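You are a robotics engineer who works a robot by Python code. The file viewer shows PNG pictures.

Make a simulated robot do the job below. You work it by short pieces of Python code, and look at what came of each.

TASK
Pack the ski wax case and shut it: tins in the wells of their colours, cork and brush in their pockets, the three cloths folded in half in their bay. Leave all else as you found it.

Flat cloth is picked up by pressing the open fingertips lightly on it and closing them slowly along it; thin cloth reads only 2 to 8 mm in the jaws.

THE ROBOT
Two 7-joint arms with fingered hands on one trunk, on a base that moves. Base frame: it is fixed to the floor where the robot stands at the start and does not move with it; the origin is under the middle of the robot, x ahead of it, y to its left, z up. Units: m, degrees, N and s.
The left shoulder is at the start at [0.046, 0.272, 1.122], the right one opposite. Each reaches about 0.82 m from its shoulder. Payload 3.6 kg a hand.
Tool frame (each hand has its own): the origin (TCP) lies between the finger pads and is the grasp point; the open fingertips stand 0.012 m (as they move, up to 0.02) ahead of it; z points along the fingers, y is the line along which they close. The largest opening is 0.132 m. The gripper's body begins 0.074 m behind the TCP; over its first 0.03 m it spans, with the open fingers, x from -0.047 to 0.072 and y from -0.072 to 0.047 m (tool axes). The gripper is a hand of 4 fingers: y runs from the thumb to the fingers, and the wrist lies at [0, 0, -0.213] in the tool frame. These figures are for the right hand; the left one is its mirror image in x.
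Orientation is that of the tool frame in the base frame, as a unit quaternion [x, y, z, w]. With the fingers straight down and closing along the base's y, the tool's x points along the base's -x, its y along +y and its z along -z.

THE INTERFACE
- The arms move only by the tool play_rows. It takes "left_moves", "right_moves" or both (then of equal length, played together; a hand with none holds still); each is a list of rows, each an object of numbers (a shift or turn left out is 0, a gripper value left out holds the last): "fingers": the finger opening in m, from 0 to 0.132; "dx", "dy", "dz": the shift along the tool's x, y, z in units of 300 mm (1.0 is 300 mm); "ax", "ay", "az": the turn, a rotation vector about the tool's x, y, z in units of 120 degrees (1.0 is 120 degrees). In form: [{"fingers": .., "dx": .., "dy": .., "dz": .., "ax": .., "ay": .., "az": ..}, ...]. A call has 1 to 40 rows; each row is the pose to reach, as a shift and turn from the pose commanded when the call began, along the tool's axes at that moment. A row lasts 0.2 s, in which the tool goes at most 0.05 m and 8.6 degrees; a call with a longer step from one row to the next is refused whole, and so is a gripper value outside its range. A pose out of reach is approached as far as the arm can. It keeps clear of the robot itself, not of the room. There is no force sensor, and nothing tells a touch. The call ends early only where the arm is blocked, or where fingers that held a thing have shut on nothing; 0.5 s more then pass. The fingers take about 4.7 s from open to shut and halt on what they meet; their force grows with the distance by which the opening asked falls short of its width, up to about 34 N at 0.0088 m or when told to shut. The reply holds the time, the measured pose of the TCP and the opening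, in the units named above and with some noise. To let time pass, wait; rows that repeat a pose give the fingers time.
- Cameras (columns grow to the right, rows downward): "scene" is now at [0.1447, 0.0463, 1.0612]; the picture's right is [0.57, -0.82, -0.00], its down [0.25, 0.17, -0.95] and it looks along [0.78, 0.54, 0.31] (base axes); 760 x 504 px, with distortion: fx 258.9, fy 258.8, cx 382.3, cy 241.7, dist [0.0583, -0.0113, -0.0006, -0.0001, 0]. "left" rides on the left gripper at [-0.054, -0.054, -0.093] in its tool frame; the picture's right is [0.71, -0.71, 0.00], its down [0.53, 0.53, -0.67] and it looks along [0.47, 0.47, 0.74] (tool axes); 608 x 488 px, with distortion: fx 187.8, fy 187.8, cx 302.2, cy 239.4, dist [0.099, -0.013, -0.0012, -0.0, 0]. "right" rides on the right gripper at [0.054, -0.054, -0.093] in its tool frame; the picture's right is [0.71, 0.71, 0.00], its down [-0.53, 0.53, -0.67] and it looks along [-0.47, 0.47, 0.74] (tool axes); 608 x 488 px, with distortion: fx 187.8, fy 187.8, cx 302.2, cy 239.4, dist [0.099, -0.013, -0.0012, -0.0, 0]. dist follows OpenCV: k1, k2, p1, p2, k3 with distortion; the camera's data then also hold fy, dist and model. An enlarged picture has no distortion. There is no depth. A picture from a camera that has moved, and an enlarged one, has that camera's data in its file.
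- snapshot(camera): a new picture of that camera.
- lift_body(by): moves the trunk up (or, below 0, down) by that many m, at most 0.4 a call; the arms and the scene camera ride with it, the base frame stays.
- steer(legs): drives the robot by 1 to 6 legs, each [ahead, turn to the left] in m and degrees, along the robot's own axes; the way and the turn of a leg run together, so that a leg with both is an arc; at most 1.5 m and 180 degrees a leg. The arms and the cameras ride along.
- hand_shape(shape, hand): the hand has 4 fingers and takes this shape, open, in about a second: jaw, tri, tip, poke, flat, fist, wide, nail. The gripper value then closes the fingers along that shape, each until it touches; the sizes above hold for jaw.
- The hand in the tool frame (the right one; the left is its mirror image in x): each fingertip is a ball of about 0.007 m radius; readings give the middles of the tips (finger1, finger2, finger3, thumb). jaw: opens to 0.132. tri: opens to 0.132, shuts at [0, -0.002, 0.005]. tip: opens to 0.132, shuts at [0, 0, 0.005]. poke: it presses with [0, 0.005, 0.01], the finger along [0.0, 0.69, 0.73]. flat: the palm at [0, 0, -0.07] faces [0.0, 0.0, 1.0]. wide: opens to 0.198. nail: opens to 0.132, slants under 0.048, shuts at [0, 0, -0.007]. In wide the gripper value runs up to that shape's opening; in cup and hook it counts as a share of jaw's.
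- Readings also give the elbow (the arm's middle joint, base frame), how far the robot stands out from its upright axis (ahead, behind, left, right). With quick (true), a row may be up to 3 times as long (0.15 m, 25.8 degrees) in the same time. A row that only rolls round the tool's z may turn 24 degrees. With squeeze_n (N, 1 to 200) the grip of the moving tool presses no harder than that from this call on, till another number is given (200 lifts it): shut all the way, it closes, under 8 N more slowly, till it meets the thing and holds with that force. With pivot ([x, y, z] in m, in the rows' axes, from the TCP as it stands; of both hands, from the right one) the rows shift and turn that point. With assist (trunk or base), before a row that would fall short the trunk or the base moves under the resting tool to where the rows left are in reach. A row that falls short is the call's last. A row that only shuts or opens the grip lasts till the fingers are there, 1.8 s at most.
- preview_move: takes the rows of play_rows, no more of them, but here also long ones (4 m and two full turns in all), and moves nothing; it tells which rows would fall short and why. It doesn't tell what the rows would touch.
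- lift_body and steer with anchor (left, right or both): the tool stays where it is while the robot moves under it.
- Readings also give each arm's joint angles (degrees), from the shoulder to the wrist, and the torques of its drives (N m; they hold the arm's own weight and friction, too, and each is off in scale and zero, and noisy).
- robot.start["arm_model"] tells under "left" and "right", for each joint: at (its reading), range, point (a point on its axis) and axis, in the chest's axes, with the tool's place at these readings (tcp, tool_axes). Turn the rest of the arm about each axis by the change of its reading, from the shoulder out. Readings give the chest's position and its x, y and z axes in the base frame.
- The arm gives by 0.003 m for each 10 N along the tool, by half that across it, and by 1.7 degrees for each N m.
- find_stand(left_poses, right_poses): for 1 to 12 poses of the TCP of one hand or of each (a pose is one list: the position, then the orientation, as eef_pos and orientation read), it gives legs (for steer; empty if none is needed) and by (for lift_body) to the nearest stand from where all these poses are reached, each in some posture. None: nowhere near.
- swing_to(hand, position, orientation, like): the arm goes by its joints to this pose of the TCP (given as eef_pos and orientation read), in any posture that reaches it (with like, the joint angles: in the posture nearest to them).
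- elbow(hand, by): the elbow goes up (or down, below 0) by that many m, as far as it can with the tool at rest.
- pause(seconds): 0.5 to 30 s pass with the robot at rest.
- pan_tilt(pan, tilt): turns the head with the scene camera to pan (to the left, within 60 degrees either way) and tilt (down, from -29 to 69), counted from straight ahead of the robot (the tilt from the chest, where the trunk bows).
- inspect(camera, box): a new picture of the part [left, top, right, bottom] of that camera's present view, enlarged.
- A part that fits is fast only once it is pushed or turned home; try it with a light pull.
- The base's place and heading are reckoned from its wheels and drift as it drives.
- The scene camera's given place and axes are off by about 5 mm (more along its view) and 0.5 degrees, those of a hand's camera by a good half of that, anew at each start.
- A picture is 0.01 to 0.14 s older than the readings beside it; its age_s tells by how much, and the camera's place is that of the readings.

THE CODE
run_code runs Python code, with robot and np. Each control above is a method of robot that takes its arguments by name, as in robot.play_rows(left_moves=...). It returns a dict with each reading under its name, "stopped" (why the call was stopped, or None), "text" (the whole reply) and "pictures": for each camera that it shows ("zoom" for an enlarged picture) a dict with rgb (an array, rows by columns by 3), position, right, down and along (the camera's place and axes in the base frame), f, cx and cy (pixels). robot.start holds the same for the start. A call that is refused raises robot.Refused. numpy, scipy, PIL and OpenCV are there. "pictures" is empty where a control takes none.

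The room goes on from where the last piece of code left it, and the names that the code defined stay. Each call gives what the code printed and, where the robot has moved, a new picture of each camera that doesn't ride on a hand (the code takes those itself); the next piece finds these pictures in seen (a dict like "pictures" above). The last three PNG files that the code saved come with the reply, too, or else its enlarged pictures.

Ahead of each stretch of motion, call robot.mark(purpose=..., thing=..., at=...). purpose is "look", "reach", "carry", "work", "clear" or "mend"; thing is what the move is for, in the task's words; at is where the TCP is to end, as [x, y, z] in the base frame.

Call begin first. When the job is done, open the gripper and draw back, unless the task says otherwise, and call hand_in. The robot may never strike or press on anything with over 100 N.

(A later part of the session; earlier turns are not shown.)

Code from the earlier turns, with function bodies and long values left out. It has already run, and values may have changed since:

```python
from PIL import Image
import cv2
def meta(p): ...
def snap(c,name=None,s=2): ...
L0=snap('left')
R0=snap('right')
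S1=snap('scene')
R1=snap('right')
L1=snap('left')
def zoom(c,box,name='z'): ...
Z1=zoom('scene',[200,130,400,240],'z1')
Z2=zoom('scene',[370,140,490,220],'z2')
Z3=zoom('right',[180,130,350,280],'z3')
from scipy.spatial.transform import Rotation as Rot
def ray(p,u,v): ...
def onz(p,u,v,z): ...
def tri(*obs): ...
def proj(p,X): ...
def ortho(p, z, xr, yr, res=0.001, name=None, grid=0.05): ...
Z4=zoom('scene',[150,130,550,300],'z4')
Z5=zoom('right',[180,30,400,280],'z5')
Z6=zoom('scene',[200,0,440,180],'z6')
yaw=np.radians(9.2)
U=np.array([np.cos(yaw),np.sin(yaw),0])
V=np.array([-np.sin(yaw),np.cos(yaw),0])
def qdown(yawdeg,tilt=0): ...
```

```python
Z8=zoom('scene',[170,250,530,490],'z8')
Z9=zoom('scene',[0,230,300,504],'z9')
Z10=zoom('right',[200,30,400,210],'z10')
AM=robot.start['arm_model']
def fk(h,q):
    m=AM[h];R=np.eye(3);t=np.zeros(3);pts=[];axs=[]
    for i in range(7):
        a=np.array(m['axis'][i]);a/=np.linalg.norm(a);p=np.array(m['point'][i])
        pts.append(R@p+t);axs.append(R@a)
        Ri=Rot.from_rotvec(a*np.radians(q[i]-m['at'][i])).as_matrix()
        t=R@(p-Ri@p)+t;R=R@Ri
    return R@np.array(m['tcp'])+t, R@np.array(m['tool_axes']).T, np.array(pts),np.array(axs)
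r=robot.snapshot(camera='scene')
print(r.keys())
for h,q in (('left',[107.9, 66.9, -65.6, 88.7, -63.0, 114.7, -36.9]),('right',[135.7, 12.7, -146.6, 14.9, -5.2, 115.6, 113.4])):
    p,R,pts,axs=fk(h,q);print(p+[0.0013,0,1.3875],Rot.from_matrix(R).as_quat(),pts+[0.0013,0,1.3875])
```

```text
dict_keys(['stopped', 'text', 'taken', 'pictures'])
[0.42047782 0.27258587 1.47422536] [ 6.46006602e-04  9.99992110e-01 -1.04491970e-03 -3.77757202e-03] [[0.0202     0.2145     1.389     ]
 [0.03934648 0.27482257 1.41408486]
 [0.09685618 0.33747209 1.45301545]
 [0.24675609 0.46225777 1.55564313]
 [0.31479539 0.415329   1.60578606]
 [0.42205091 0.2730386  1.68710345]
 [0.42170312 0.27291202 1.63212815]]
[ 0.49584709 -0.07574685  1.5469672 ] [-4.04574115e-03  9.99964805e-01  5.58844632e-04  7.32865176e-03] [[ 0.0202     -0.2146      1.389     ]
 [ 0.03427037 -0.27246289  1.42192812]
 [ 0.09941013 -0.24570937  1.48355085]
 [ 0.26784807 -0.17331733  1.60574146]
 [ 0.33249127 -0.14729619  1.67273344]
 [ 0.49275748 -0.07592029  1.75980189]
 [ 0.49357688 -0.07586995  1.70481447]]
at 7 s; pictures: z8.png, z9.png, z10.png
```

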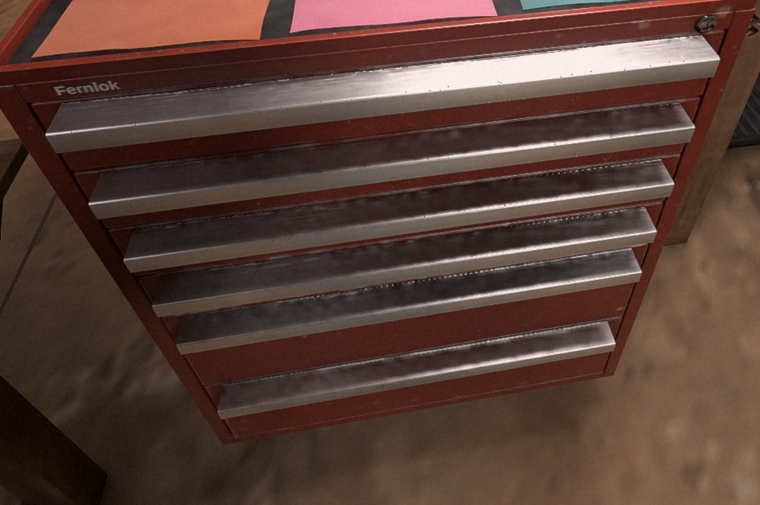

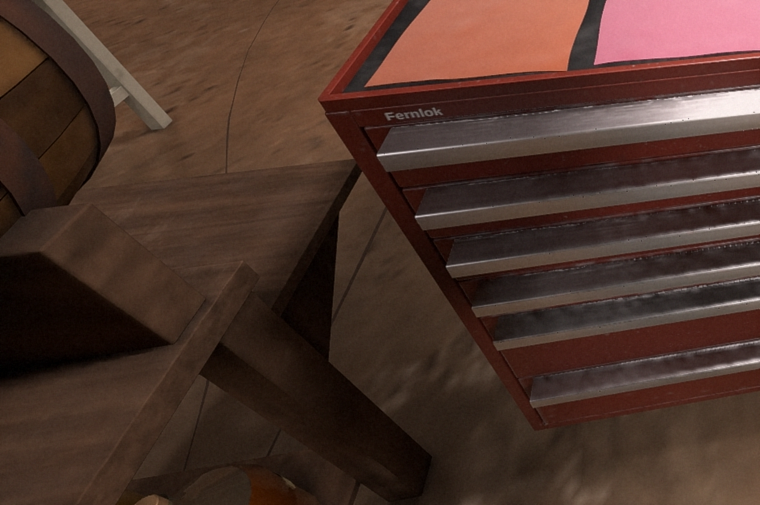

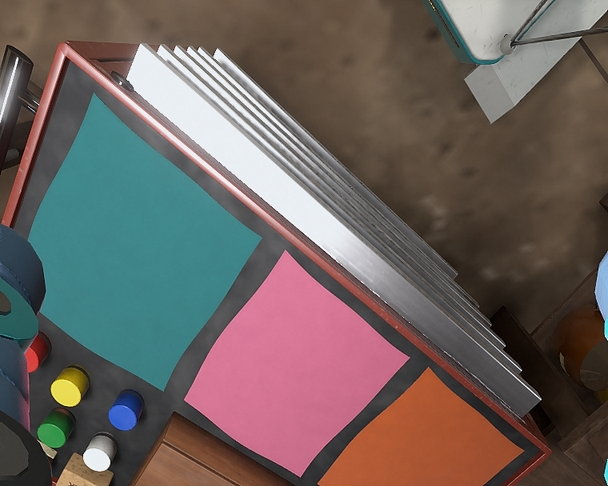

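```python
def uvz(X): X=np.array(X);return np.round([X@U,X@V,X[2]],4)
def T(*o):
    X,e=tri(*o);return uvz(X),e
print('top pull R',T((Z8,719,58),(Z10,140,43)))
print('top pull L',T((Z8,45,133),(Z10,542,399)))
print('bottom pull R',T((Z8,615,343),(Z10,217,49)))
print('bottom pull L',T((Z8,219,411),(Z10,457,273)))
print('rim FL',T((Z9,319,99),(Z10,549,451),(L1,508/2,222/2),(L0,428/2,305/2)))
print('rim FR',T((S1,1059/2,491/2),(Z10,64,42)))
for nm,(a,b) in dict(FLbot=(222,444),FRbot=(611,376)).items():
    d=ray(Z8,a,b);t=(0.545-Z8['position']@U)/(d@U);print(nm,uvz(Z8['position']+t*d))
print('leg foot',uvz(onz(Z9,431,456,0)),uvz(onz(Z9,422,495,0)),onz(Z9,431,456,0))
print('stand', T((L1,612/2,305/2),(L0,612/2,335/2)),T((L1,527/2,236/2),(L0,520/2,262/2)))
ortho(L1,0.5,(-0.5,1.0),(0,1.3),0.0015,'o3',0.1)
print('post',uvz(onz(S1,992/2,724/2,0)),uvz(onz(S1,975/2,728/2,0)))
```

```text
top pull R (array([ 0.5017, -0.3354,  0.9295]), array([0.001, 0.001]))
top pull L (array([0.5017, 0.2363, 0.9349]), array([0.0017, 0.0017]))
bottom pull R (array([ 0.5024, -0.341 ,  0.3489]), array([0.0005, 0.0005]))
bottom pull L (array([0.5014, 0.2298, 0.3672]), array([0.0011, 0.0011]))
rim FL (array([0.5453, 0.2874, 0.9675]), array([0.0009, 0.006 , 0.0026, 0.0068]))
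rim FR (array([ 0.5339, -0.3801,  0.9751]), array([0.0003, 0.0003]))
FLbot [0.545  0.2884 0.1186]
FRbot [ 0.545  -0.3982  0.0904]
leg foot [0.573  0.5158 0.    ] [0.5143 0.5137 0.    ] [0.48316314 0.6007956  0.        ]
stand (array([ 0.1715,  0.5327, -0.0425]), array([0.0057, 0.0057])) (array([0.535 , 0.5134, 0.0111]), array([0.008, 0.008]))
post [ 0.8157 -0.72    0.    ] [ 0.812  -0.6721  0.    ]
at 7 s; pictures: o3.png
```

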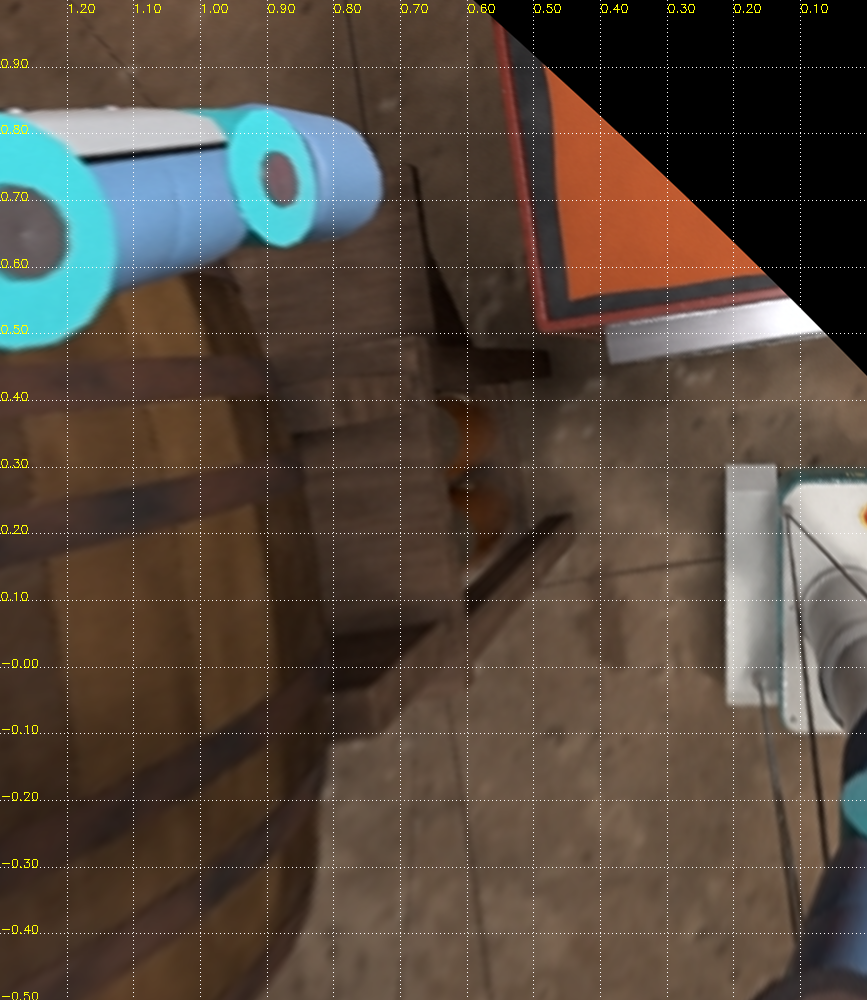

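```python
def simlegs(legs,x=0,y=0,th=0):
    for d,a in legs:
        for i in range(100):
            th+=np.radians(a)/200; x+=d/100*np.cos(th); y+=d/100*np.sin(th); th+=np.radians(a)/200
    return uvz([x,y,0]),np.degrees(th)
legs=[[0.10,21],[0.167,-11.7]]
print(simlegs(legs,0,0.0007,np.radians(-0.1)))
robot.mark(purpose="reach", thing="ski wax case", at=[0.76,0.05,1.54])
r=robot.steer(legs=legs)
print(r['text'])
r=robot.pan_tilt(pan=0,tilt=42)
S2=snap('scene');print(meta(S2))
R2=snap('right');L2=snap('left')
```

```text
(array([0.2654, 0.0198, 0.    ]), np.float64(9.199999999999937))
clock: 9.8
left_eef_pos: [0.6206, 0.4008, 1.473]
left_orientation: [-0.08, 0.997, 0.0, -0.002]
left_opening: 0.1318
left_shape: jaw
left_fingertips: [[-0.0726, 0.0004, 0.0051], [-0.0003, 0.0725, 0.0057], [0.0726, -0.0005, 0.0044], [0.0002, -0.0732, 0.0048]]
left_joint angles: [107.9, 66.9, -65.7, 88.8, -63.1, 114.7, -36.9]
left_joint torques: [12.08, 2.56, 4.16, -1.31, -0.09, -0.13, -0.14]
left_elbow: [0.4189, 0.5598, 1.5561]
right_eef_pos: [0.7504, 0.0694, 1.5454]
right_orientation: [-0.086, 0.996, 0.0, 0.006]
right_opening: 0.1318
right_shape: jaw
right_fingertips: [[0.0717, 0.0001, 0.0054], [-0.0004, 0.0711, 0.0047], [-0.0721, 0.0004, 0.0054], [-0.0008, -0.0727, 0.0056]]
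right_joint angles: [136.6, 13.2, -147.1, 17.1, -4.5, 114.5, 113.4]
right_joint torques: [12.26, 6.54, -0.31, -3.62, 0.01, 0.03, -0.01]
right_elbow: [0.5399, -0.066, 1.611]
trunk travel left (down, up): [-0.665, 0.011]
robot x, y, heading: [0.2489, 0.0623, 9.4]
stands out: [0.58, 0.26, 0.53, 0.35]
chest position: [0.2497, 0.0635, 1.3878]
chest axes: [[0.9867, 0.1623, 0.0007], [-0.1623, 0.9867, -0.0001], [-0.0007, 0.0, 1.0]]
head pan, tilt: [0.1, 35.0]
{'position': [0.4102, 0.0902, 1.2687], 'right': [0.1635, -0.9865, 0.0001], 'down': [-0.6611, -0.1096, -0.7423], 'along': [0.7323, 0.1213, -0.6701], 'f': 258.9, 'cx': 382.3, 'cy': 241.7, 'fy': 258.8, 'dist': [0.0583, -0.0113, -0.0006, -0.0001, 0.0], 'model': None, 'age_s': 0.032}
at 11 s; pictures: scene, scene.png, right.png, left.png
```

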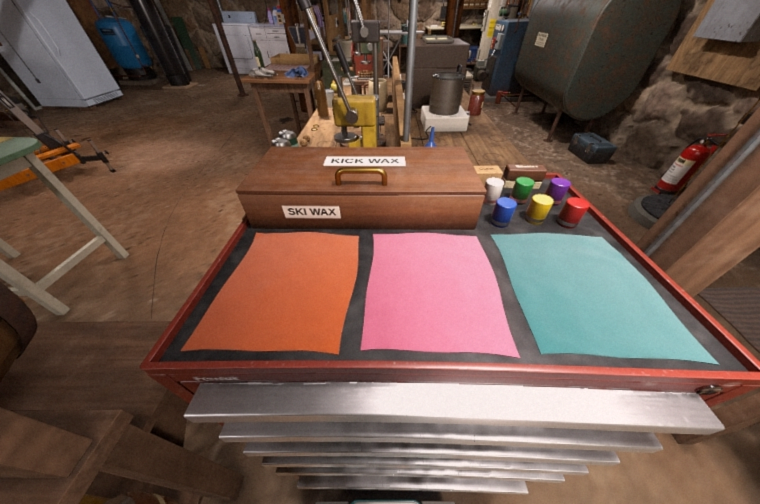

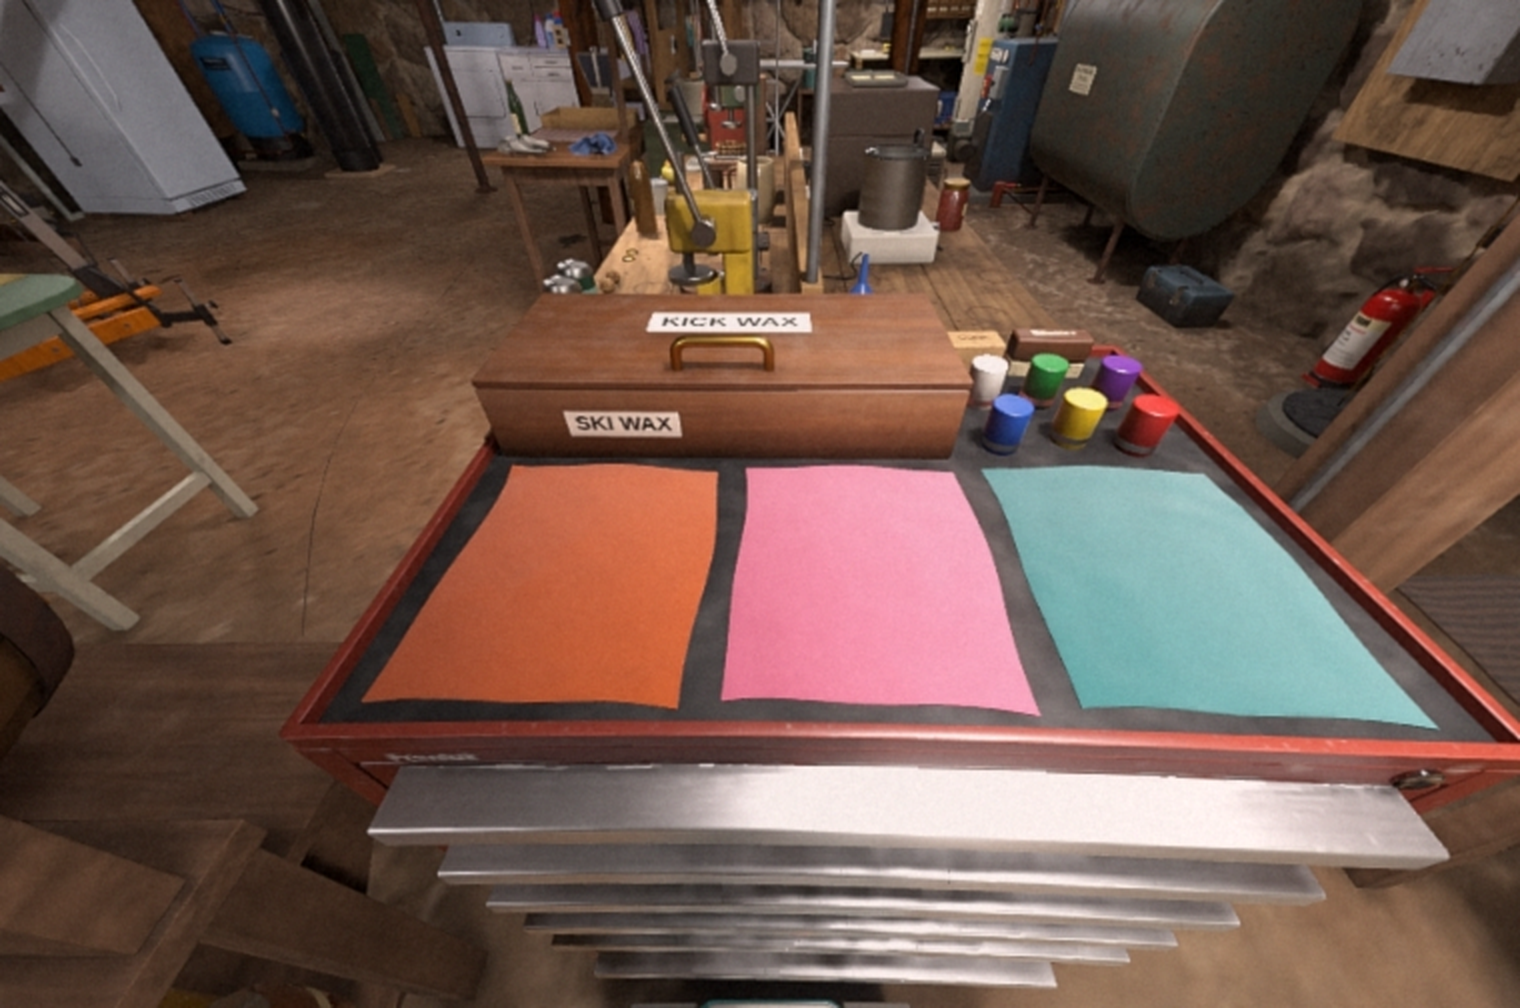

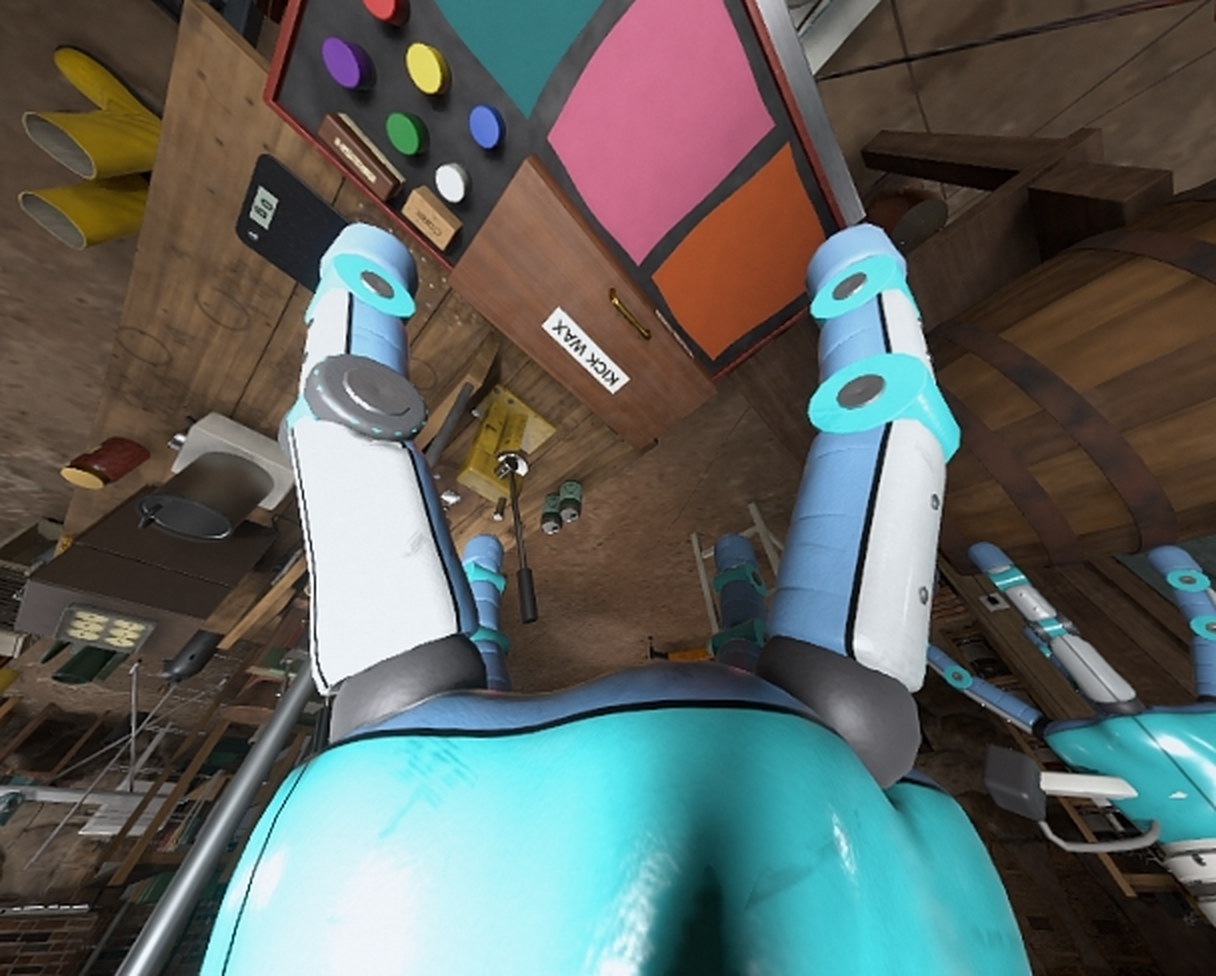

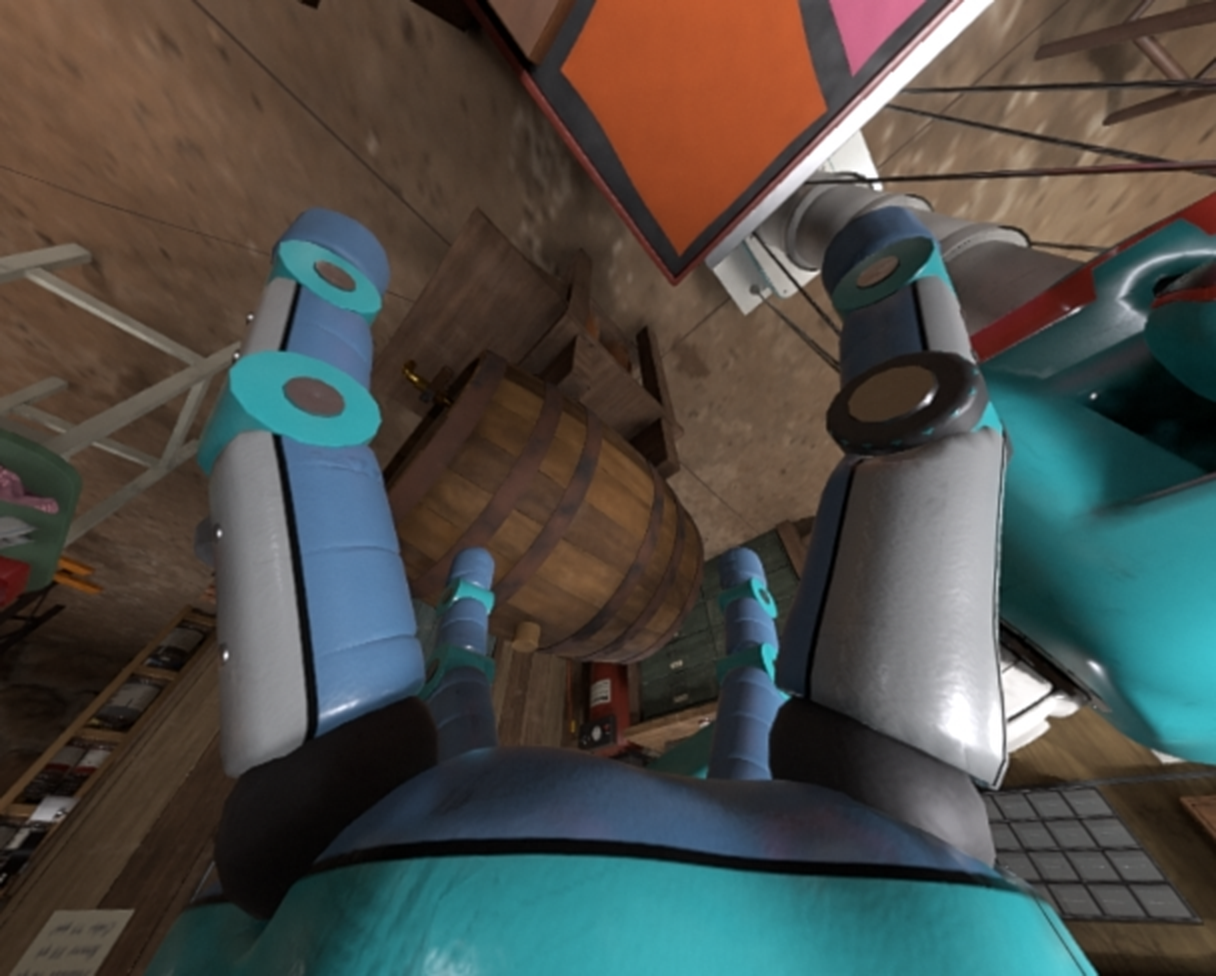

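```python
A1=zoom('scene',[225,120,505,240],'a1');A2=zoom('right',[215,70,375,230],'a2');A3=zoom('scene',[320,150,400,200],'a3')
```

```text
at 11 s; pictures: a1.png, a2.png, a3.png
```

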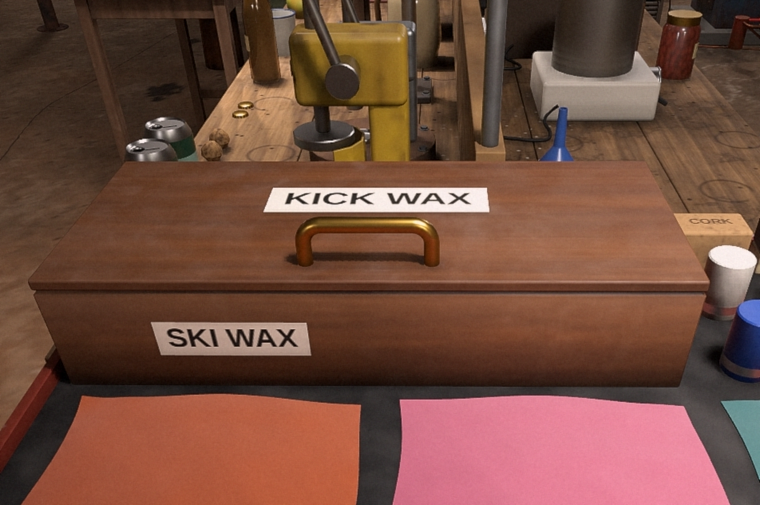

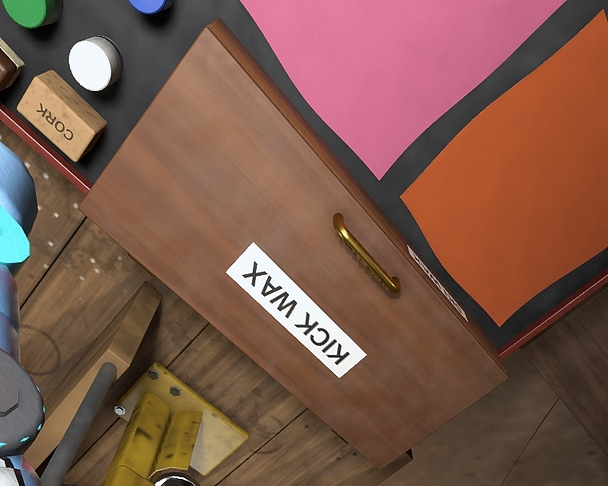

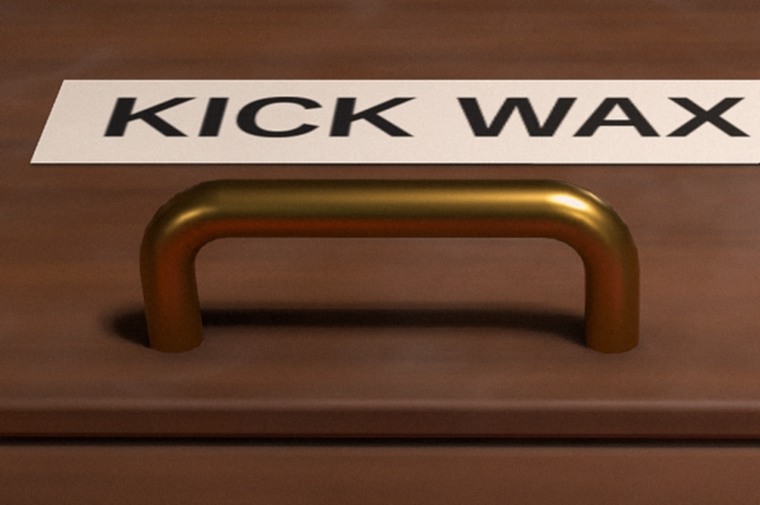

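```python
A4=zoom('scene',[460,150,600,240],'a4');A5=zoom('right',[130,0,280,140],'a5');A6=zoom('right',[285,130,345,185],'a6')
```

```text
at 11 s; pictures: a4.png, a5.png, a6.png
```

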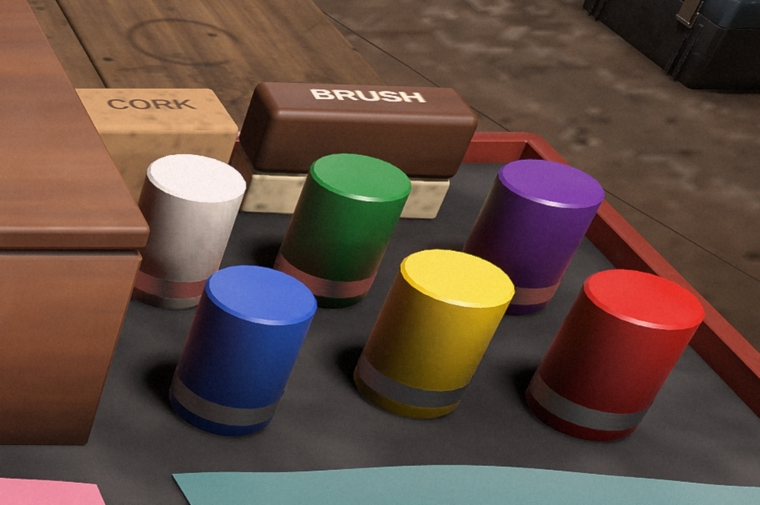

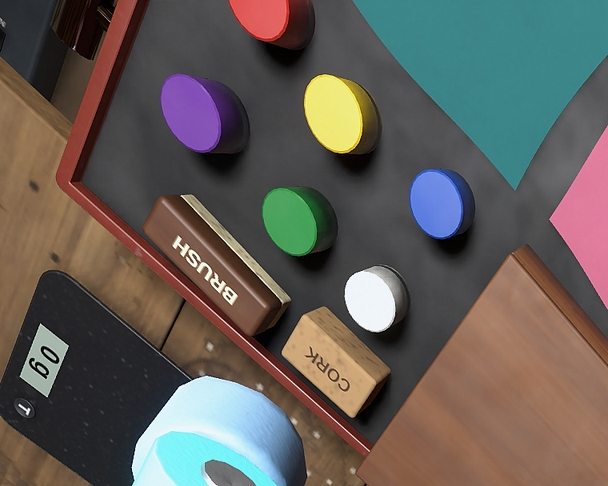

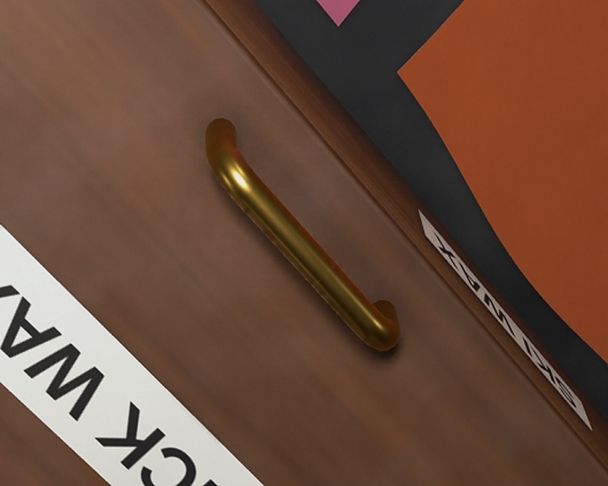

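```python
print('lid FR',T((A1,709,282),(A2,207,27)))
print('lid FL',T((A1,28,281),(A2,508,378)))
print('lid BR',T((A1,642,161),(A2,80,208)))
print('lid BL',T((A1,124,161),(A2,378,468)))
print('case FR bot',T((A1,680,386),(A2,219,18)))
print('label',T((A1,489,212),(A2,253,242)),T((A1,263,212),(A2,367,354)),T((A1,487,187),(A2,226,272)),T((A1,272,187),(A2,338,378)))
print('pink FL',T((A1,400,400),(A2,379,180)))
print('orange FR',T((A1,361,405),(A2,401,197)))
print('orange FL',T((A1,82,396),(A2,500,326)))
print('teal FL',T((A4,173,474),(A5,515,190)))
print('pink FR',T((A4,97,484),(A5,550,220)))
print('post R',T((A3,612,341),(A6,221,132)),'post L',T((A3,176,340),(A6,384,315)))
print('bar mid',T((A3,388,208),(A6,300,267)))
tins=dict(blue=((260,294),(437,204)),yellow=((457,277),(333,114)),green=((359,177),(290,221)),white=((196,178),(370,299)),purple=((550,183),(191,114)))
for k,(a,b) in tins.items(): print(k,T((A4,*a),(A5,*b)))
print('red',uvz(onz(A4,643,298,1.007)))
print('tin width',np.linalg.norm(onz(A4,205,290,1.007)-onz(A4,317,299,1.007)))
print('cork',T((A4,237,126),(A5,305,315)),T((A4,210,89),(A5,281,351)),uvz(onz(A5,354,418,1.004)),uvz(onz(A5,377,384,1.004)))
print('brush',T((A4,476,117),(A5,162,196)),T((A4,457,88),(A5,143,228)),T((A4,258,82),(A5,253,336)),T((A4,270,111),(A5,277,303)))
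print('lever',T((R2,528/2,620/2),(Z6,158,90)),T((R2,525/2,570/2),(Z6,205,181)),T((A1,343,80),(Z6,320,386)))
```

```text
lid FR (array([ 0.7928, -0.145 ,  1.0435]), array([0.0001, 0.0001]))
lid FL (array([0.7949, 0.267 , 1.0428]), array([0.0021, 0.0021]))
lid BR (array([ 0.9765, -0.1456,  1.0424]), array([0.0001, 0.0001]))
lid BL (array([0.978 , 0.2655, 1.0412]), array([0.0003, 0.0003]))
case FR bot (array([ 0.7936, -0.1471,  0.9625]), array([0., 0.]))
label (array([ 0.8861, -0.0182,  1.0431]), array([0.0009, 0.0009])) (array([0.8854, 0.1398, 1.0434]), array([0.0015, 0.0015])) (array([ 0.9253, -0.0186,  1.044 ]), array([0.0014, 0.0014])) (array([0.9273, 0.14  , 1.0427]), array([0.001, 0.001]))
pink FL (array([0.7771, 0.0421, 0.9637]), array([0.0005, 0.0005]))
orange FR (array([0.7711, 0.0681, 0.9647]), array([0.0014, 0.0014]))
orange FL (array([0.7765, 0.2515, 0.9673]), array([0.0017, 0.0017]))
teal FL (array([ 0.7768, -0.1701,  0.9634]), array([0.0005, 0.0005]))
pink FR (array([ 0.7714, -0.1437,  0.9639]), array([0., 0.]))
post R (array([0.8145, 0.0218, 1.0438]), array([0.0006, 0.0006])) post L (array([0.8147, 0.1013, 1.0441]), array([0.0017, 0.0017]))
bar mid (array([0.8193, 0.0622, 1.0675]), array([0.0019, 0.0019]))
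blue (array([ 0.8129, -0.1965,  1.0079]), array([0.0006, 0.0006]))
yellow (array([ 0.8237, -0.2643,  1.0074]), array([0.0007, 0.0007]))
green (array([ 0.889 , -0.2587,  1.0071]), array([0.0008, 0.0008]))
white (array([ 0.8878, -0.2002,  1.0072]), array([0.0008, 0.0008]))
purple (array([ 0.8856, -0.325 ,  1.0067]), array([0.0006, 0.0006]))
red [ 0.8126 -0.3177  1.007 ]
tin width 0.03430968733888604
cork (array([ 0.9282, -0.2277,  1.0067]), array([0.0001, 0.0001])) (array([ 0.9609, -0.2291,  1.0055]), array([0.0007, 0.0007])) [ 0.9617 -0.1709  1.004 ] [ 0.9296 -0.1707  1.004 ]
brush (array([ 0.9368, -0.3224,  1.0061]), array([0.0007, 0.0007])) (array([ 0.9616, -0.3255,  1.006 ]), array([0., 0.])) (array([ 0.9659, -0.2482,  1.0063]), array([0.0005, 0.0005])) (array([ 0.9355, -0.2432,  1.0089]), array([0.0012, 0.0012]))
lever (array([1.2008, 0.2234, 1.3302]), array([0.0046, 0.0046])) (array([1.1952, 0.196 , 1.2519]), array([0.0044, 0.0044])) (array([1.2591, 0.1175, 1.0184]), array([0.0006, 0.0006]))
at 11 s; pictures: none, as the robot has not moved
```

```python
from scipy.optimize import least_squares
from scipy.spatial.transform import Slerp
RC=Rot.from_euler('z',9.2,degrees=True)
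def B(p): return RC.apply(np.array(p,float))
def C(p): return RC.inv().apply(np.array(p,float))
DOWN=Rot.from_quat([0,1,0,0])
def ori(tu=0,tv=0,yw=0):
    # hand axis leaned tu deg toward +u and tv toward +v (as a rotation vector), yawed by yw; chest-frame rotation
    return Rot.from_rotvec(np.radians([tv,-tu,0]))*Rot.from_euler('z',yw,degrees=True)*DOWN
ST={}
CMD={}
def upd(r,reset=False):
    for k,v in r.items():
        if k not in('pictures','text'): ST[k]=v
    if reset:
        for h in('left','right'): CMD[h]=meas(h)
def meas(h): return C(ST[h+'_eef_pos']), RC.inv()*Rot.from_quat(ST[h+'_orientation'])
upd(r if 'left_eef_pos' in r else {})
def chest(dz=0):
    return C(ST['chest position'])+[0,0,dz], RC.inv().as_matrix()@np.array(ST['chest axes']).T
def ik(h,p,R,q0=None,dz=0,w=0.002,du=0):
    cp,cR=chest(dz); cp=cp+[du,0,0]; pt=cR.T@(np.array(p)-cp); Rt=cR.T@R.as_matrix()
    lo,hi=np.array(AM[h]['range']).T
    q0=np.clip(np.array(q0 if q0 is not None else ST[h+'_joint angles'],float),lo+1e-3,hi-1e-3)
    def f(q):
        a,b,_,_=fk(h,q); return np.r_[(a-pt)*1000,Rot.from_matrix(b@Rt.T).as_rotvec()*300,w*(q-q0)]
    s=least_squares(f,q0,bounds=(lo,hi),max_nfev=80)
    e=s.fun
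    return np.round(s.x,0),round(np.linalg.norm(e[:3]),1),round(np.degrees(np.linalg.norm(e[3:6])/300),1)
print(ST.keys())
```

```text
dict_keys(['stopped', 'clock', 'left_eef_pos', 'left_orientation', 'left_opening', 'left_shape', 'left_fingertips', 'left_joint angles', 'left_joint torques', 'left_elbow', 'right_eef_pos', 'right_orientation', 'right_opening', 'right_shape', 'right_fingertips', 'right_joint angles', 'right_joint torques', 'right_elbow', 'trunk travel left (down, up)', 'robot x, y, heading', 'stands out', 'chest position', 'chest axes', 'head pan, tilt'])
at 11 s; pictures: none, as the robot has not moved
```

```python
upd(r,True); print(CMD['left'][0],CMD['right'][0])
from scipy.interpolate import BSpline
def rowof(h,p,R,f=None):
    p0,R0=CMD[h]; d=R0.inv().apply(np.array(p)-p0)/0.3; a=np.degrees((R0.inv()*R).as_rotvec())/120
    row=dict(dx=d[0],dy=d[1],dz=d[2],ax=a[0],ay=a[1],az=a[2])
    if f is not None: row['fingers']=f
    return {k:float(round(v,6)) for k,v in row.items()}
def prev(**kw):
    a={h+'_moves':[rowof(h,*w) for w in ws] for h,ws in kw.items()}
    return robot.preview_move(**a)
HU,HZ=0.975,1.039
def lidpt(th,r_,n_,v):
    t=np.radians(th); return np.array([HU-r_*np.cos(t)+n_*np.sin(t),v,HZ+r_*np.sin(t)+n_*np.cos(t)])
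for yw in(45,-45,-135,135):
    q=None;print('L',yw)
    for th,tu in((0,10),(20,12),(40,17)):
        q,e,ea=ik('left',lidpt(th,0.1595,0.027,0.0615),ori(tu,-5,yw),q);print(th,q,e,ea)
for yw in(45,-45,135):
    q=None;print('R',yw)
    for th,tu in((40,50),(70,50),(105,53),(115,65)):
        q,e,ea=ik('right',lidpt(th,0.165,0,-0.09),ori(tu,0,yw),q);print(th,q,e,ea)
    q,e,ea=ik('right',[0.813,-0.2,0.995],ori(5,0,yw),q);print('tin',q,e,ea)
print(prev(left=[(lidpt(0,0.1595,0.027,0.0615),ori(10,-5,45)),(lidpt(40,0.1595,0.027,0.0615),ori(17,-5,45))])['text'])
print(prev(right=[(lidpt(40,0.165,0,-0.09),ori(50,0,45)),(lidpt(105,0.165,0,-0.09),ori(53,0,45))])['text'])
print(prev(right=[(lidpt(40,0.165,0,-0.09),ori(50,0,-45)),(lidpt(105,0.165,0,-0.09),ori(53,0,-45))])['text'])
```

```text
[0.67842324 0.29644629 1.4726    ] [ 0.75371558 -0.05116309  1.5448    ]
L 45
0 [ 82.  19. -87.  61. -96.  64.  15.] 0.0 0.0
20 [ 86.  21. -85.  61. -94.  67.  14.] 0.0 0.0
40 [ 90.  20. -84.  55. -94.  67.  10.] 0.0 0.0
L -45
0 [ 81.  19. -86.  61. -97.  65. -75.] 0.0 0.0
20 [ 85.  21. -84.  61. -95.  68. -76.] 0.0 0.0
40 [ 89.  20. -83.  55. -95.  68. -80.] 0.0 0.0
L -135
0 [  82.   19.  -88.   61.  -96.   64. -165.] 0.0 0.0
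20 [  86.   21.  -85.   61.  -94.   67. -166.] 0.0 0.0
40 [  90.   20.  -84.   55.  -94.   67. -170.] 0.0 0.0
L 135
0 [ 79.  19. -84.  61. -99.  66. 105.] 0.0 0.0
20 [ 84.  21. -82.  61. -97.  69. 103.] 0.0 0.0
40 [ 88.  20. -81.  55. -97.  69. 100.] 0.0 0.0
R 45
40 [ 104.   31. -122.   97. -142.   52.  168.] 0.0 0.0
70 [ 105.   30. -119.   81. -128.   43.  149.] 0.0 0.0
105 [  95.   18. -113.   43. -111.   34.  118.] 0.0 0.0
115 [  90.   12. -118.   33. -133.   27.  139.] 0.0 0.0
tin [  82.   34. -112.   65.  -77.   49.   89.] 0.0 0.0
R -45
40 [ 115.   22. -147.   75.  -41.    8.  172.] 58.1 20.4
70 [ 114.   18. -147.   61.  -41.   16.  172.] 42.9 13.4
105 [  88.   -0. -147.    2.  -43.   34.  168.] 18.6 1.4
115 [  84.    1. -147.    2.  -51.   19.  172.] 12.6 4.3
tin [  94.   25. -141.   64.  -41.   34.  166.] 0.0 0.0
R 135
40 [ 109.   27. -129.   97. -141.   48.   85.] 0.0 0.0
70 [ 109.   27. -126.   81. -126.   39.   64.] 0.0 0.0
105 [  97.   17. -118.   43. -107.   32.   30.] 0.0 0.0
115 [  91.   11. -121.   33. -130.   26.   51.] 0.0 0.0
tin [  80.   35. -108.   65.  -80.   51.   -1.] 0.0 0.0
every row is in reach
left fingertips at the last pose, as now bent (base frame): [[0.891, 0.259, 1.17], [0.794, 0.241, 1.14], [0.809, 0.14, 1.148], [0.906, 0.157, 1.179]]
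every row is in reach
right fingertips at the last pose, as now bent (base frame): [[1.0, 0.019, 1.156], [0.983, 0.12, 1.156], [1.044, 0.13, 1.238], [1.061, 0.028, 1.238]]
right hand would fall short: row 1, 2 (row 1: joint 3, 7 at its end (1 is at the shoulder); short by 0.158 m and 26.0 degrees; another posture of the arm reaches the last pose; with assist the robot looks for a place from which the rows are in reach)
right fingertips at the last pose, as now bent (base frame): [[0.983, 0.12, 1.156], [1.044, 0.13, 1.238], [1.06, 0.029, 1.237], [0.999, 0.019, 1.156]]
at 11 s; pictures: scene
```

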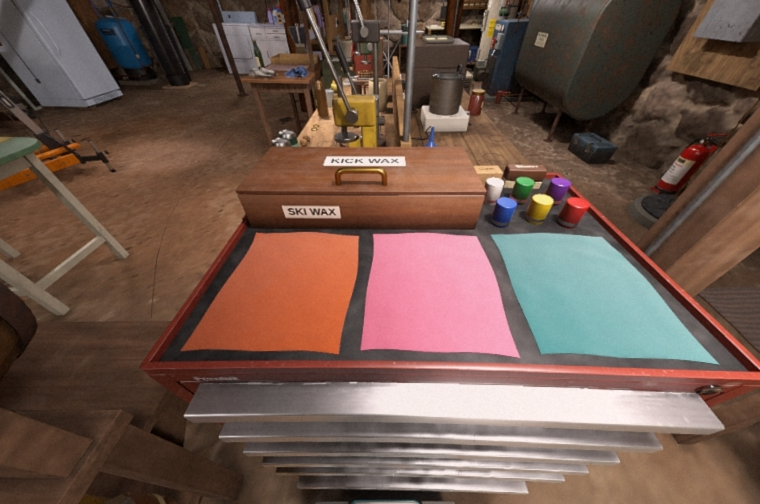

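```python
FING={'left':0.132,'right':0.132}
def Wp(p=None,R=None,f=None,v=0.04,n=None): return dict(p=p,R=R,f=f,v=v,n=n)
def segs(h,ws):
    p,R=CMD[h];f=FING[h];out=[]
    for w in ws:
        p2=p if w['p'] is None else np.array(w['p'],float);R2=R if w['R'] is None else w['R'];f2=f if w['f'] is None else w['f']
        n=max(np.linalg.norm(p2-p)/w['v'],np.degrees((R.inv()*R2).magnitude())/7.8,abs(f2-f)/0.0056,w['n'] or 0,1e-3)
        out.append([p,R,f,p2,R2,f2,n]);p,R,f=p2,R2,f2
    return out
def sample(sg,N):
    T_=np.r_[0,np.cumsum([s[6] for s in sg])];res=[]
    for k in range(1,N+1):
        t=T_[-1]*k/N;i=min(np.searchsorted(T_,t-1e-9)-1,len(sg)-1);i=max(i,0);p,R,f,p2,R2,f2,n=sg[i];s=min((t-T_[i])/n,1)
        res.append((p+(p2-p)*s,R*Rot.from_rotvec((R.inv()*R2).as_rotvec()*s),f+(f2-f)*s))
    return res
def smooth(h,seq):
    s=[(CMD[h][0],CMD[h][1],FING[h])]*2+seq+[seq[-1]]*2;out=[]
    for i in range(1,len(s)-1):
        a,b,c=s[i-1],s[i],s[i+1]
        R=b[1]*Rot.from_rotvec(0.25*((b[1].inv()*a[1]).as_rotvec()+(b[1].inv()*c[1]).as_rotvec()))
        out.append((0.25*a[0]+0.5*b[0]+0.25*c[0],R,0.25*a[2]+0.5*b[2]+0.25*c[2]))
    return out
def plan(sm=True,sync=False,**kw):
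    S={h:segs(h,ws) for h,ws in kw.items()}
    if sync:
        for i in range(len(next(iter(S.values())))):
            n=max(s[i][6] for s in S.values())
            for s in S.values(): s[i][6]=n
    N=max(int(np.ceil(sum(s[6] for s in sg)-1e-6)) for sg in S.values())
    Q={h:sample(sg,N) for h,sg in S.items()}
    if sm: Q={h:smooth(h,q) for h,q in Q.items()}
    return Q
def state(hs=('left','right')):
    for h in hs:
        p,R=meas(h);print(h,'at',np.round(p,4),'err mm',np.round((p-CMD[h][0])*1000,1),'deg %.1f'%np.degrees((R.inv()*CMD[h][1]).magnitude()),'open',ST[h+'_opening'],'q',ST[h+'_joint angles'])
def play(Q,quiet=False,**opt):
    N=len(next(iter(Q.values())))
    parts=[(0,N)] if N<=40 else [(0,N//2),(N//2,N)]
    for a,b in parts:
        args={}
        for h,q in Q.items():
            keep=all(abs(x[2]-FING[h])<1e-9 for x in q[a:b])
            args[h+'_moves']=[rowof(h,p,R,None if keep else min(max(f,0),0.132)) for p,R,f in q[a:b]]
        r=robot.play_rows(**args,**opt);upd(r)
        for h,q in Q.items(): CMD[h]=(q[b-1][0],q[b-1][1]);FING[h]=q[b-1][2]
        extra=[l for l in r['text'].split('\n') if l.split(':')[0] not in ST]
        if r['stopped'] or extra: print('STOPPED:',r['stopped'],extra)
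        if r['stopped']:
            state(Q.keys())
            for h in Q: CMD[h]=meas(h)
            return r
    if not quiet: state(Q.keys())
    return r
def check(Q):
    N=len(next(iter(Q.values())));idx=list(range(N)) if N<=40 else list(np.linspace(0,N-1,40).astype(int))
    t=robot.preview_move(**{h+'_moves':[rowof(h,q[i][0],q[i][1]) for i in idx] for h,q in Q.items()})['text']
    t='\n'.join(l for l in t.split('\n') if 'fingertips at' not in l);print('preview(%d):'%N,t);return 'every row is in reach' in t and 'short' not in t
def mark(pu,th,p): robot.mark(purpose=pu,thing=th,at=[float(round(x,3)) for x in B(p)])
RL=ori(10,-3,135);PH=np.array([0.8155,0.0615,1.061])
pre=PH-RL.apply([0,0,0.055])
RR=ori(50,0,45)
Q=plan(left=[Wp(pre+[0,0.02,0.07],RL,0.06),Wp(pre,RL,0.055,v=0.025)],right=[Wp(lidpt(40,0.25,0,-0.10),RR,0.10)])
if check(Q):
    mark('reach','lid of the ski wax case',pre);play(Q)
    L3=snap('left');R3=snap('right');print(ST['left_fingertips'],ST['right_fingertips'])
```

```text
preview(23): every row is in reach
left at [0.8061 0.064  1.1152] err mm [ 0.2 -0.3  0.1] deg 0.3 open 0.0555 q [94.2, 22.7, -99.7, 68.9, -82.5, 60.1, 109.0]
right at [ 0.7826 -0.0993  1.201 ] err mm [-0.9  0.7  1.3] deg 0.5 open 0.0989 q [111.0, 39.1, -118.2, 117.0, -139.2, 62.3, 170.1]
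[[-0.0356, -0.0006, 0.0047], [-0.0002, 0.0336, 0.0054], [0.034, 0.0003, 0.0057], [-0.0006, -0.0349, 0.0046]] [[0.0562, 0.0006, 0.0054], [0.0001, 0.0571, 0.0057], [-0.0556, 0.0, 0.0059], [0.0, -0.0571, 0.0047]]
at 17 s; pictures: scene, left.png, right.png
```

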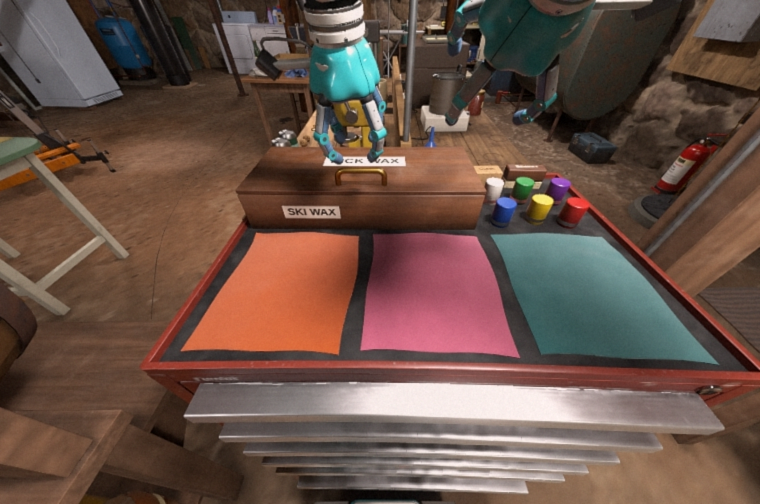

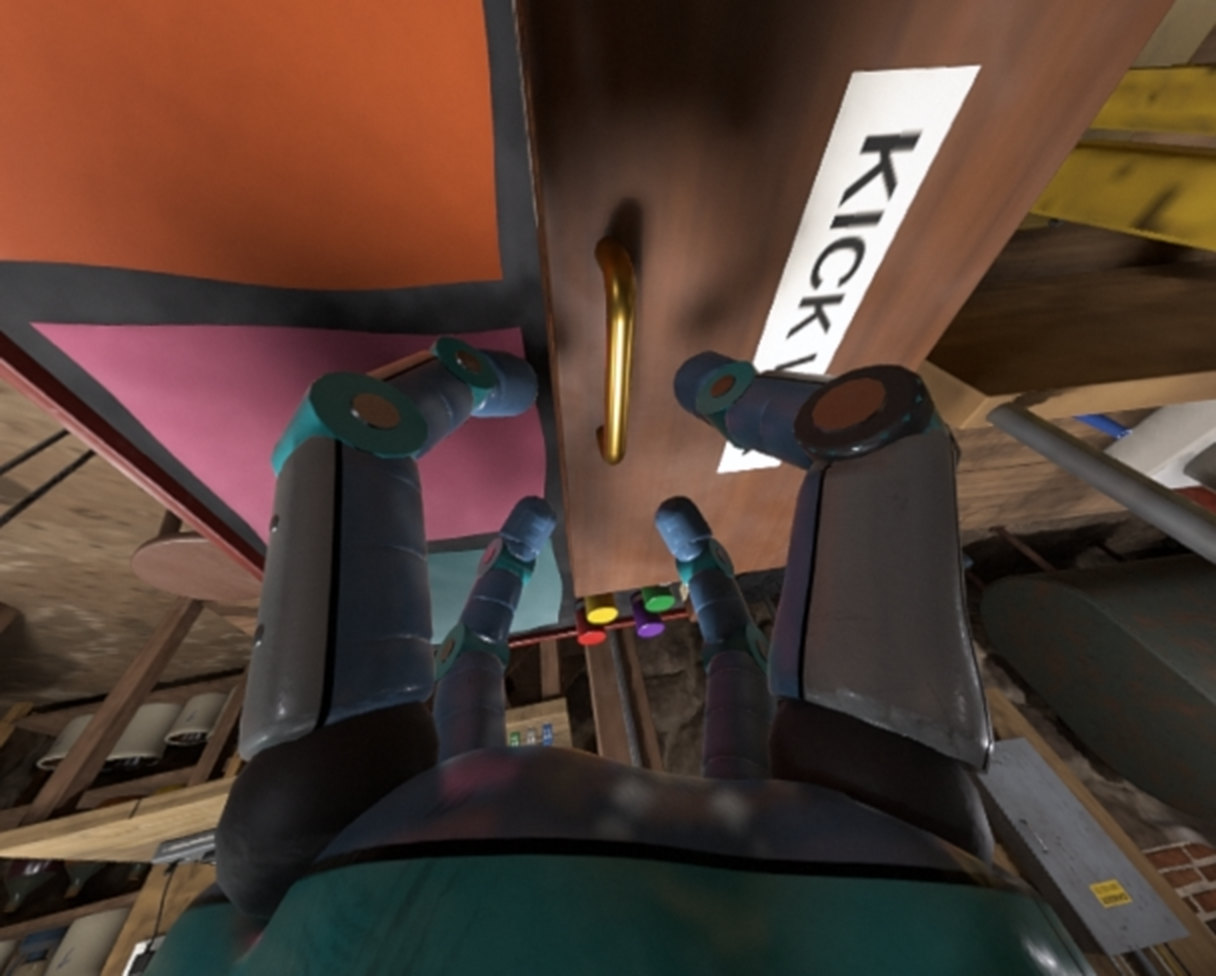

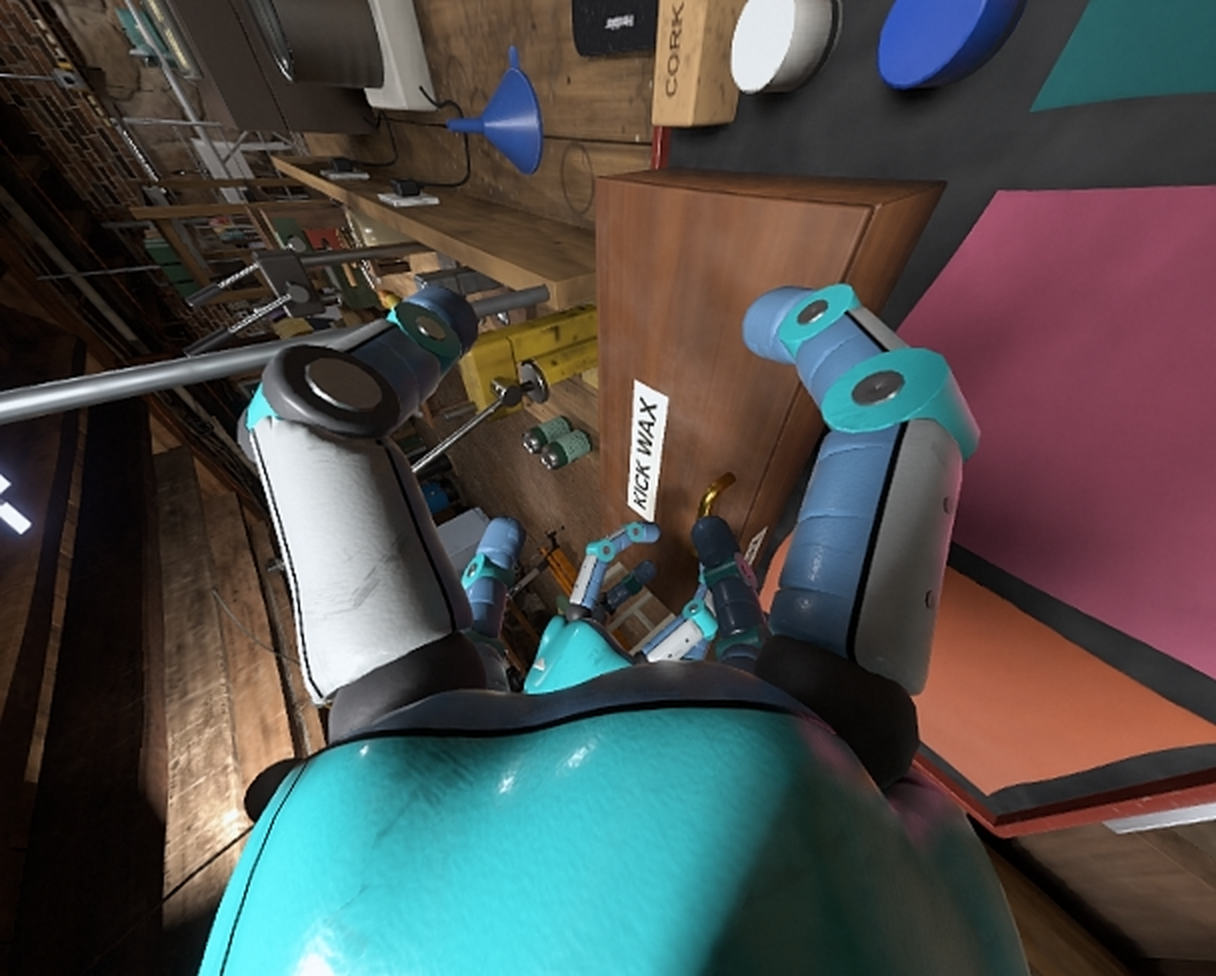

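```python
def tips(h): 
    p,R=meas(h);return p+R.apply(np.array(ST[h+'_fingertips']))
def overlay(p,pts,name,s=2,col=(0,255,0),box=None):
    im=cv2.resize(p['rgb'],None,fx=s,fy=s,interpolation=cv2.INTER_CUBIC)
    for X in pts:
        u,v=(proj(p,B(X))[0]+0.5)*s-0.5; cv2.drawMarker(im,(int(round(u)),int(round(v))),col,cv2.MARKER_CROSS,8,1)
    Image.fromarray(im).save(name+'.png')
B1=zoom('left',[220,100,400,300],'b1')
overlay(B1,[[0.8155,v,1.068] for v in(0.035,0.05,0.0615,0.075,0.09)]+[[0.8146,0.0218,1.0435],[0.8146,0.1013,1.0435]]+list(tips('left')),'b1')
B2=zoom('scene',[290,90,420,200],'b2')
overlay(B2,[[0.8155,v,1.068] for v in(0.035,0.05,0.0615,0.075,0.09)]+[[0.8146,0.0218,1.0435],[0.8146,0.1013,1.0435]]+list(tips('left')),'b2',1)
```

```text
at 17 s; pictures: b1.png, b2.png
```

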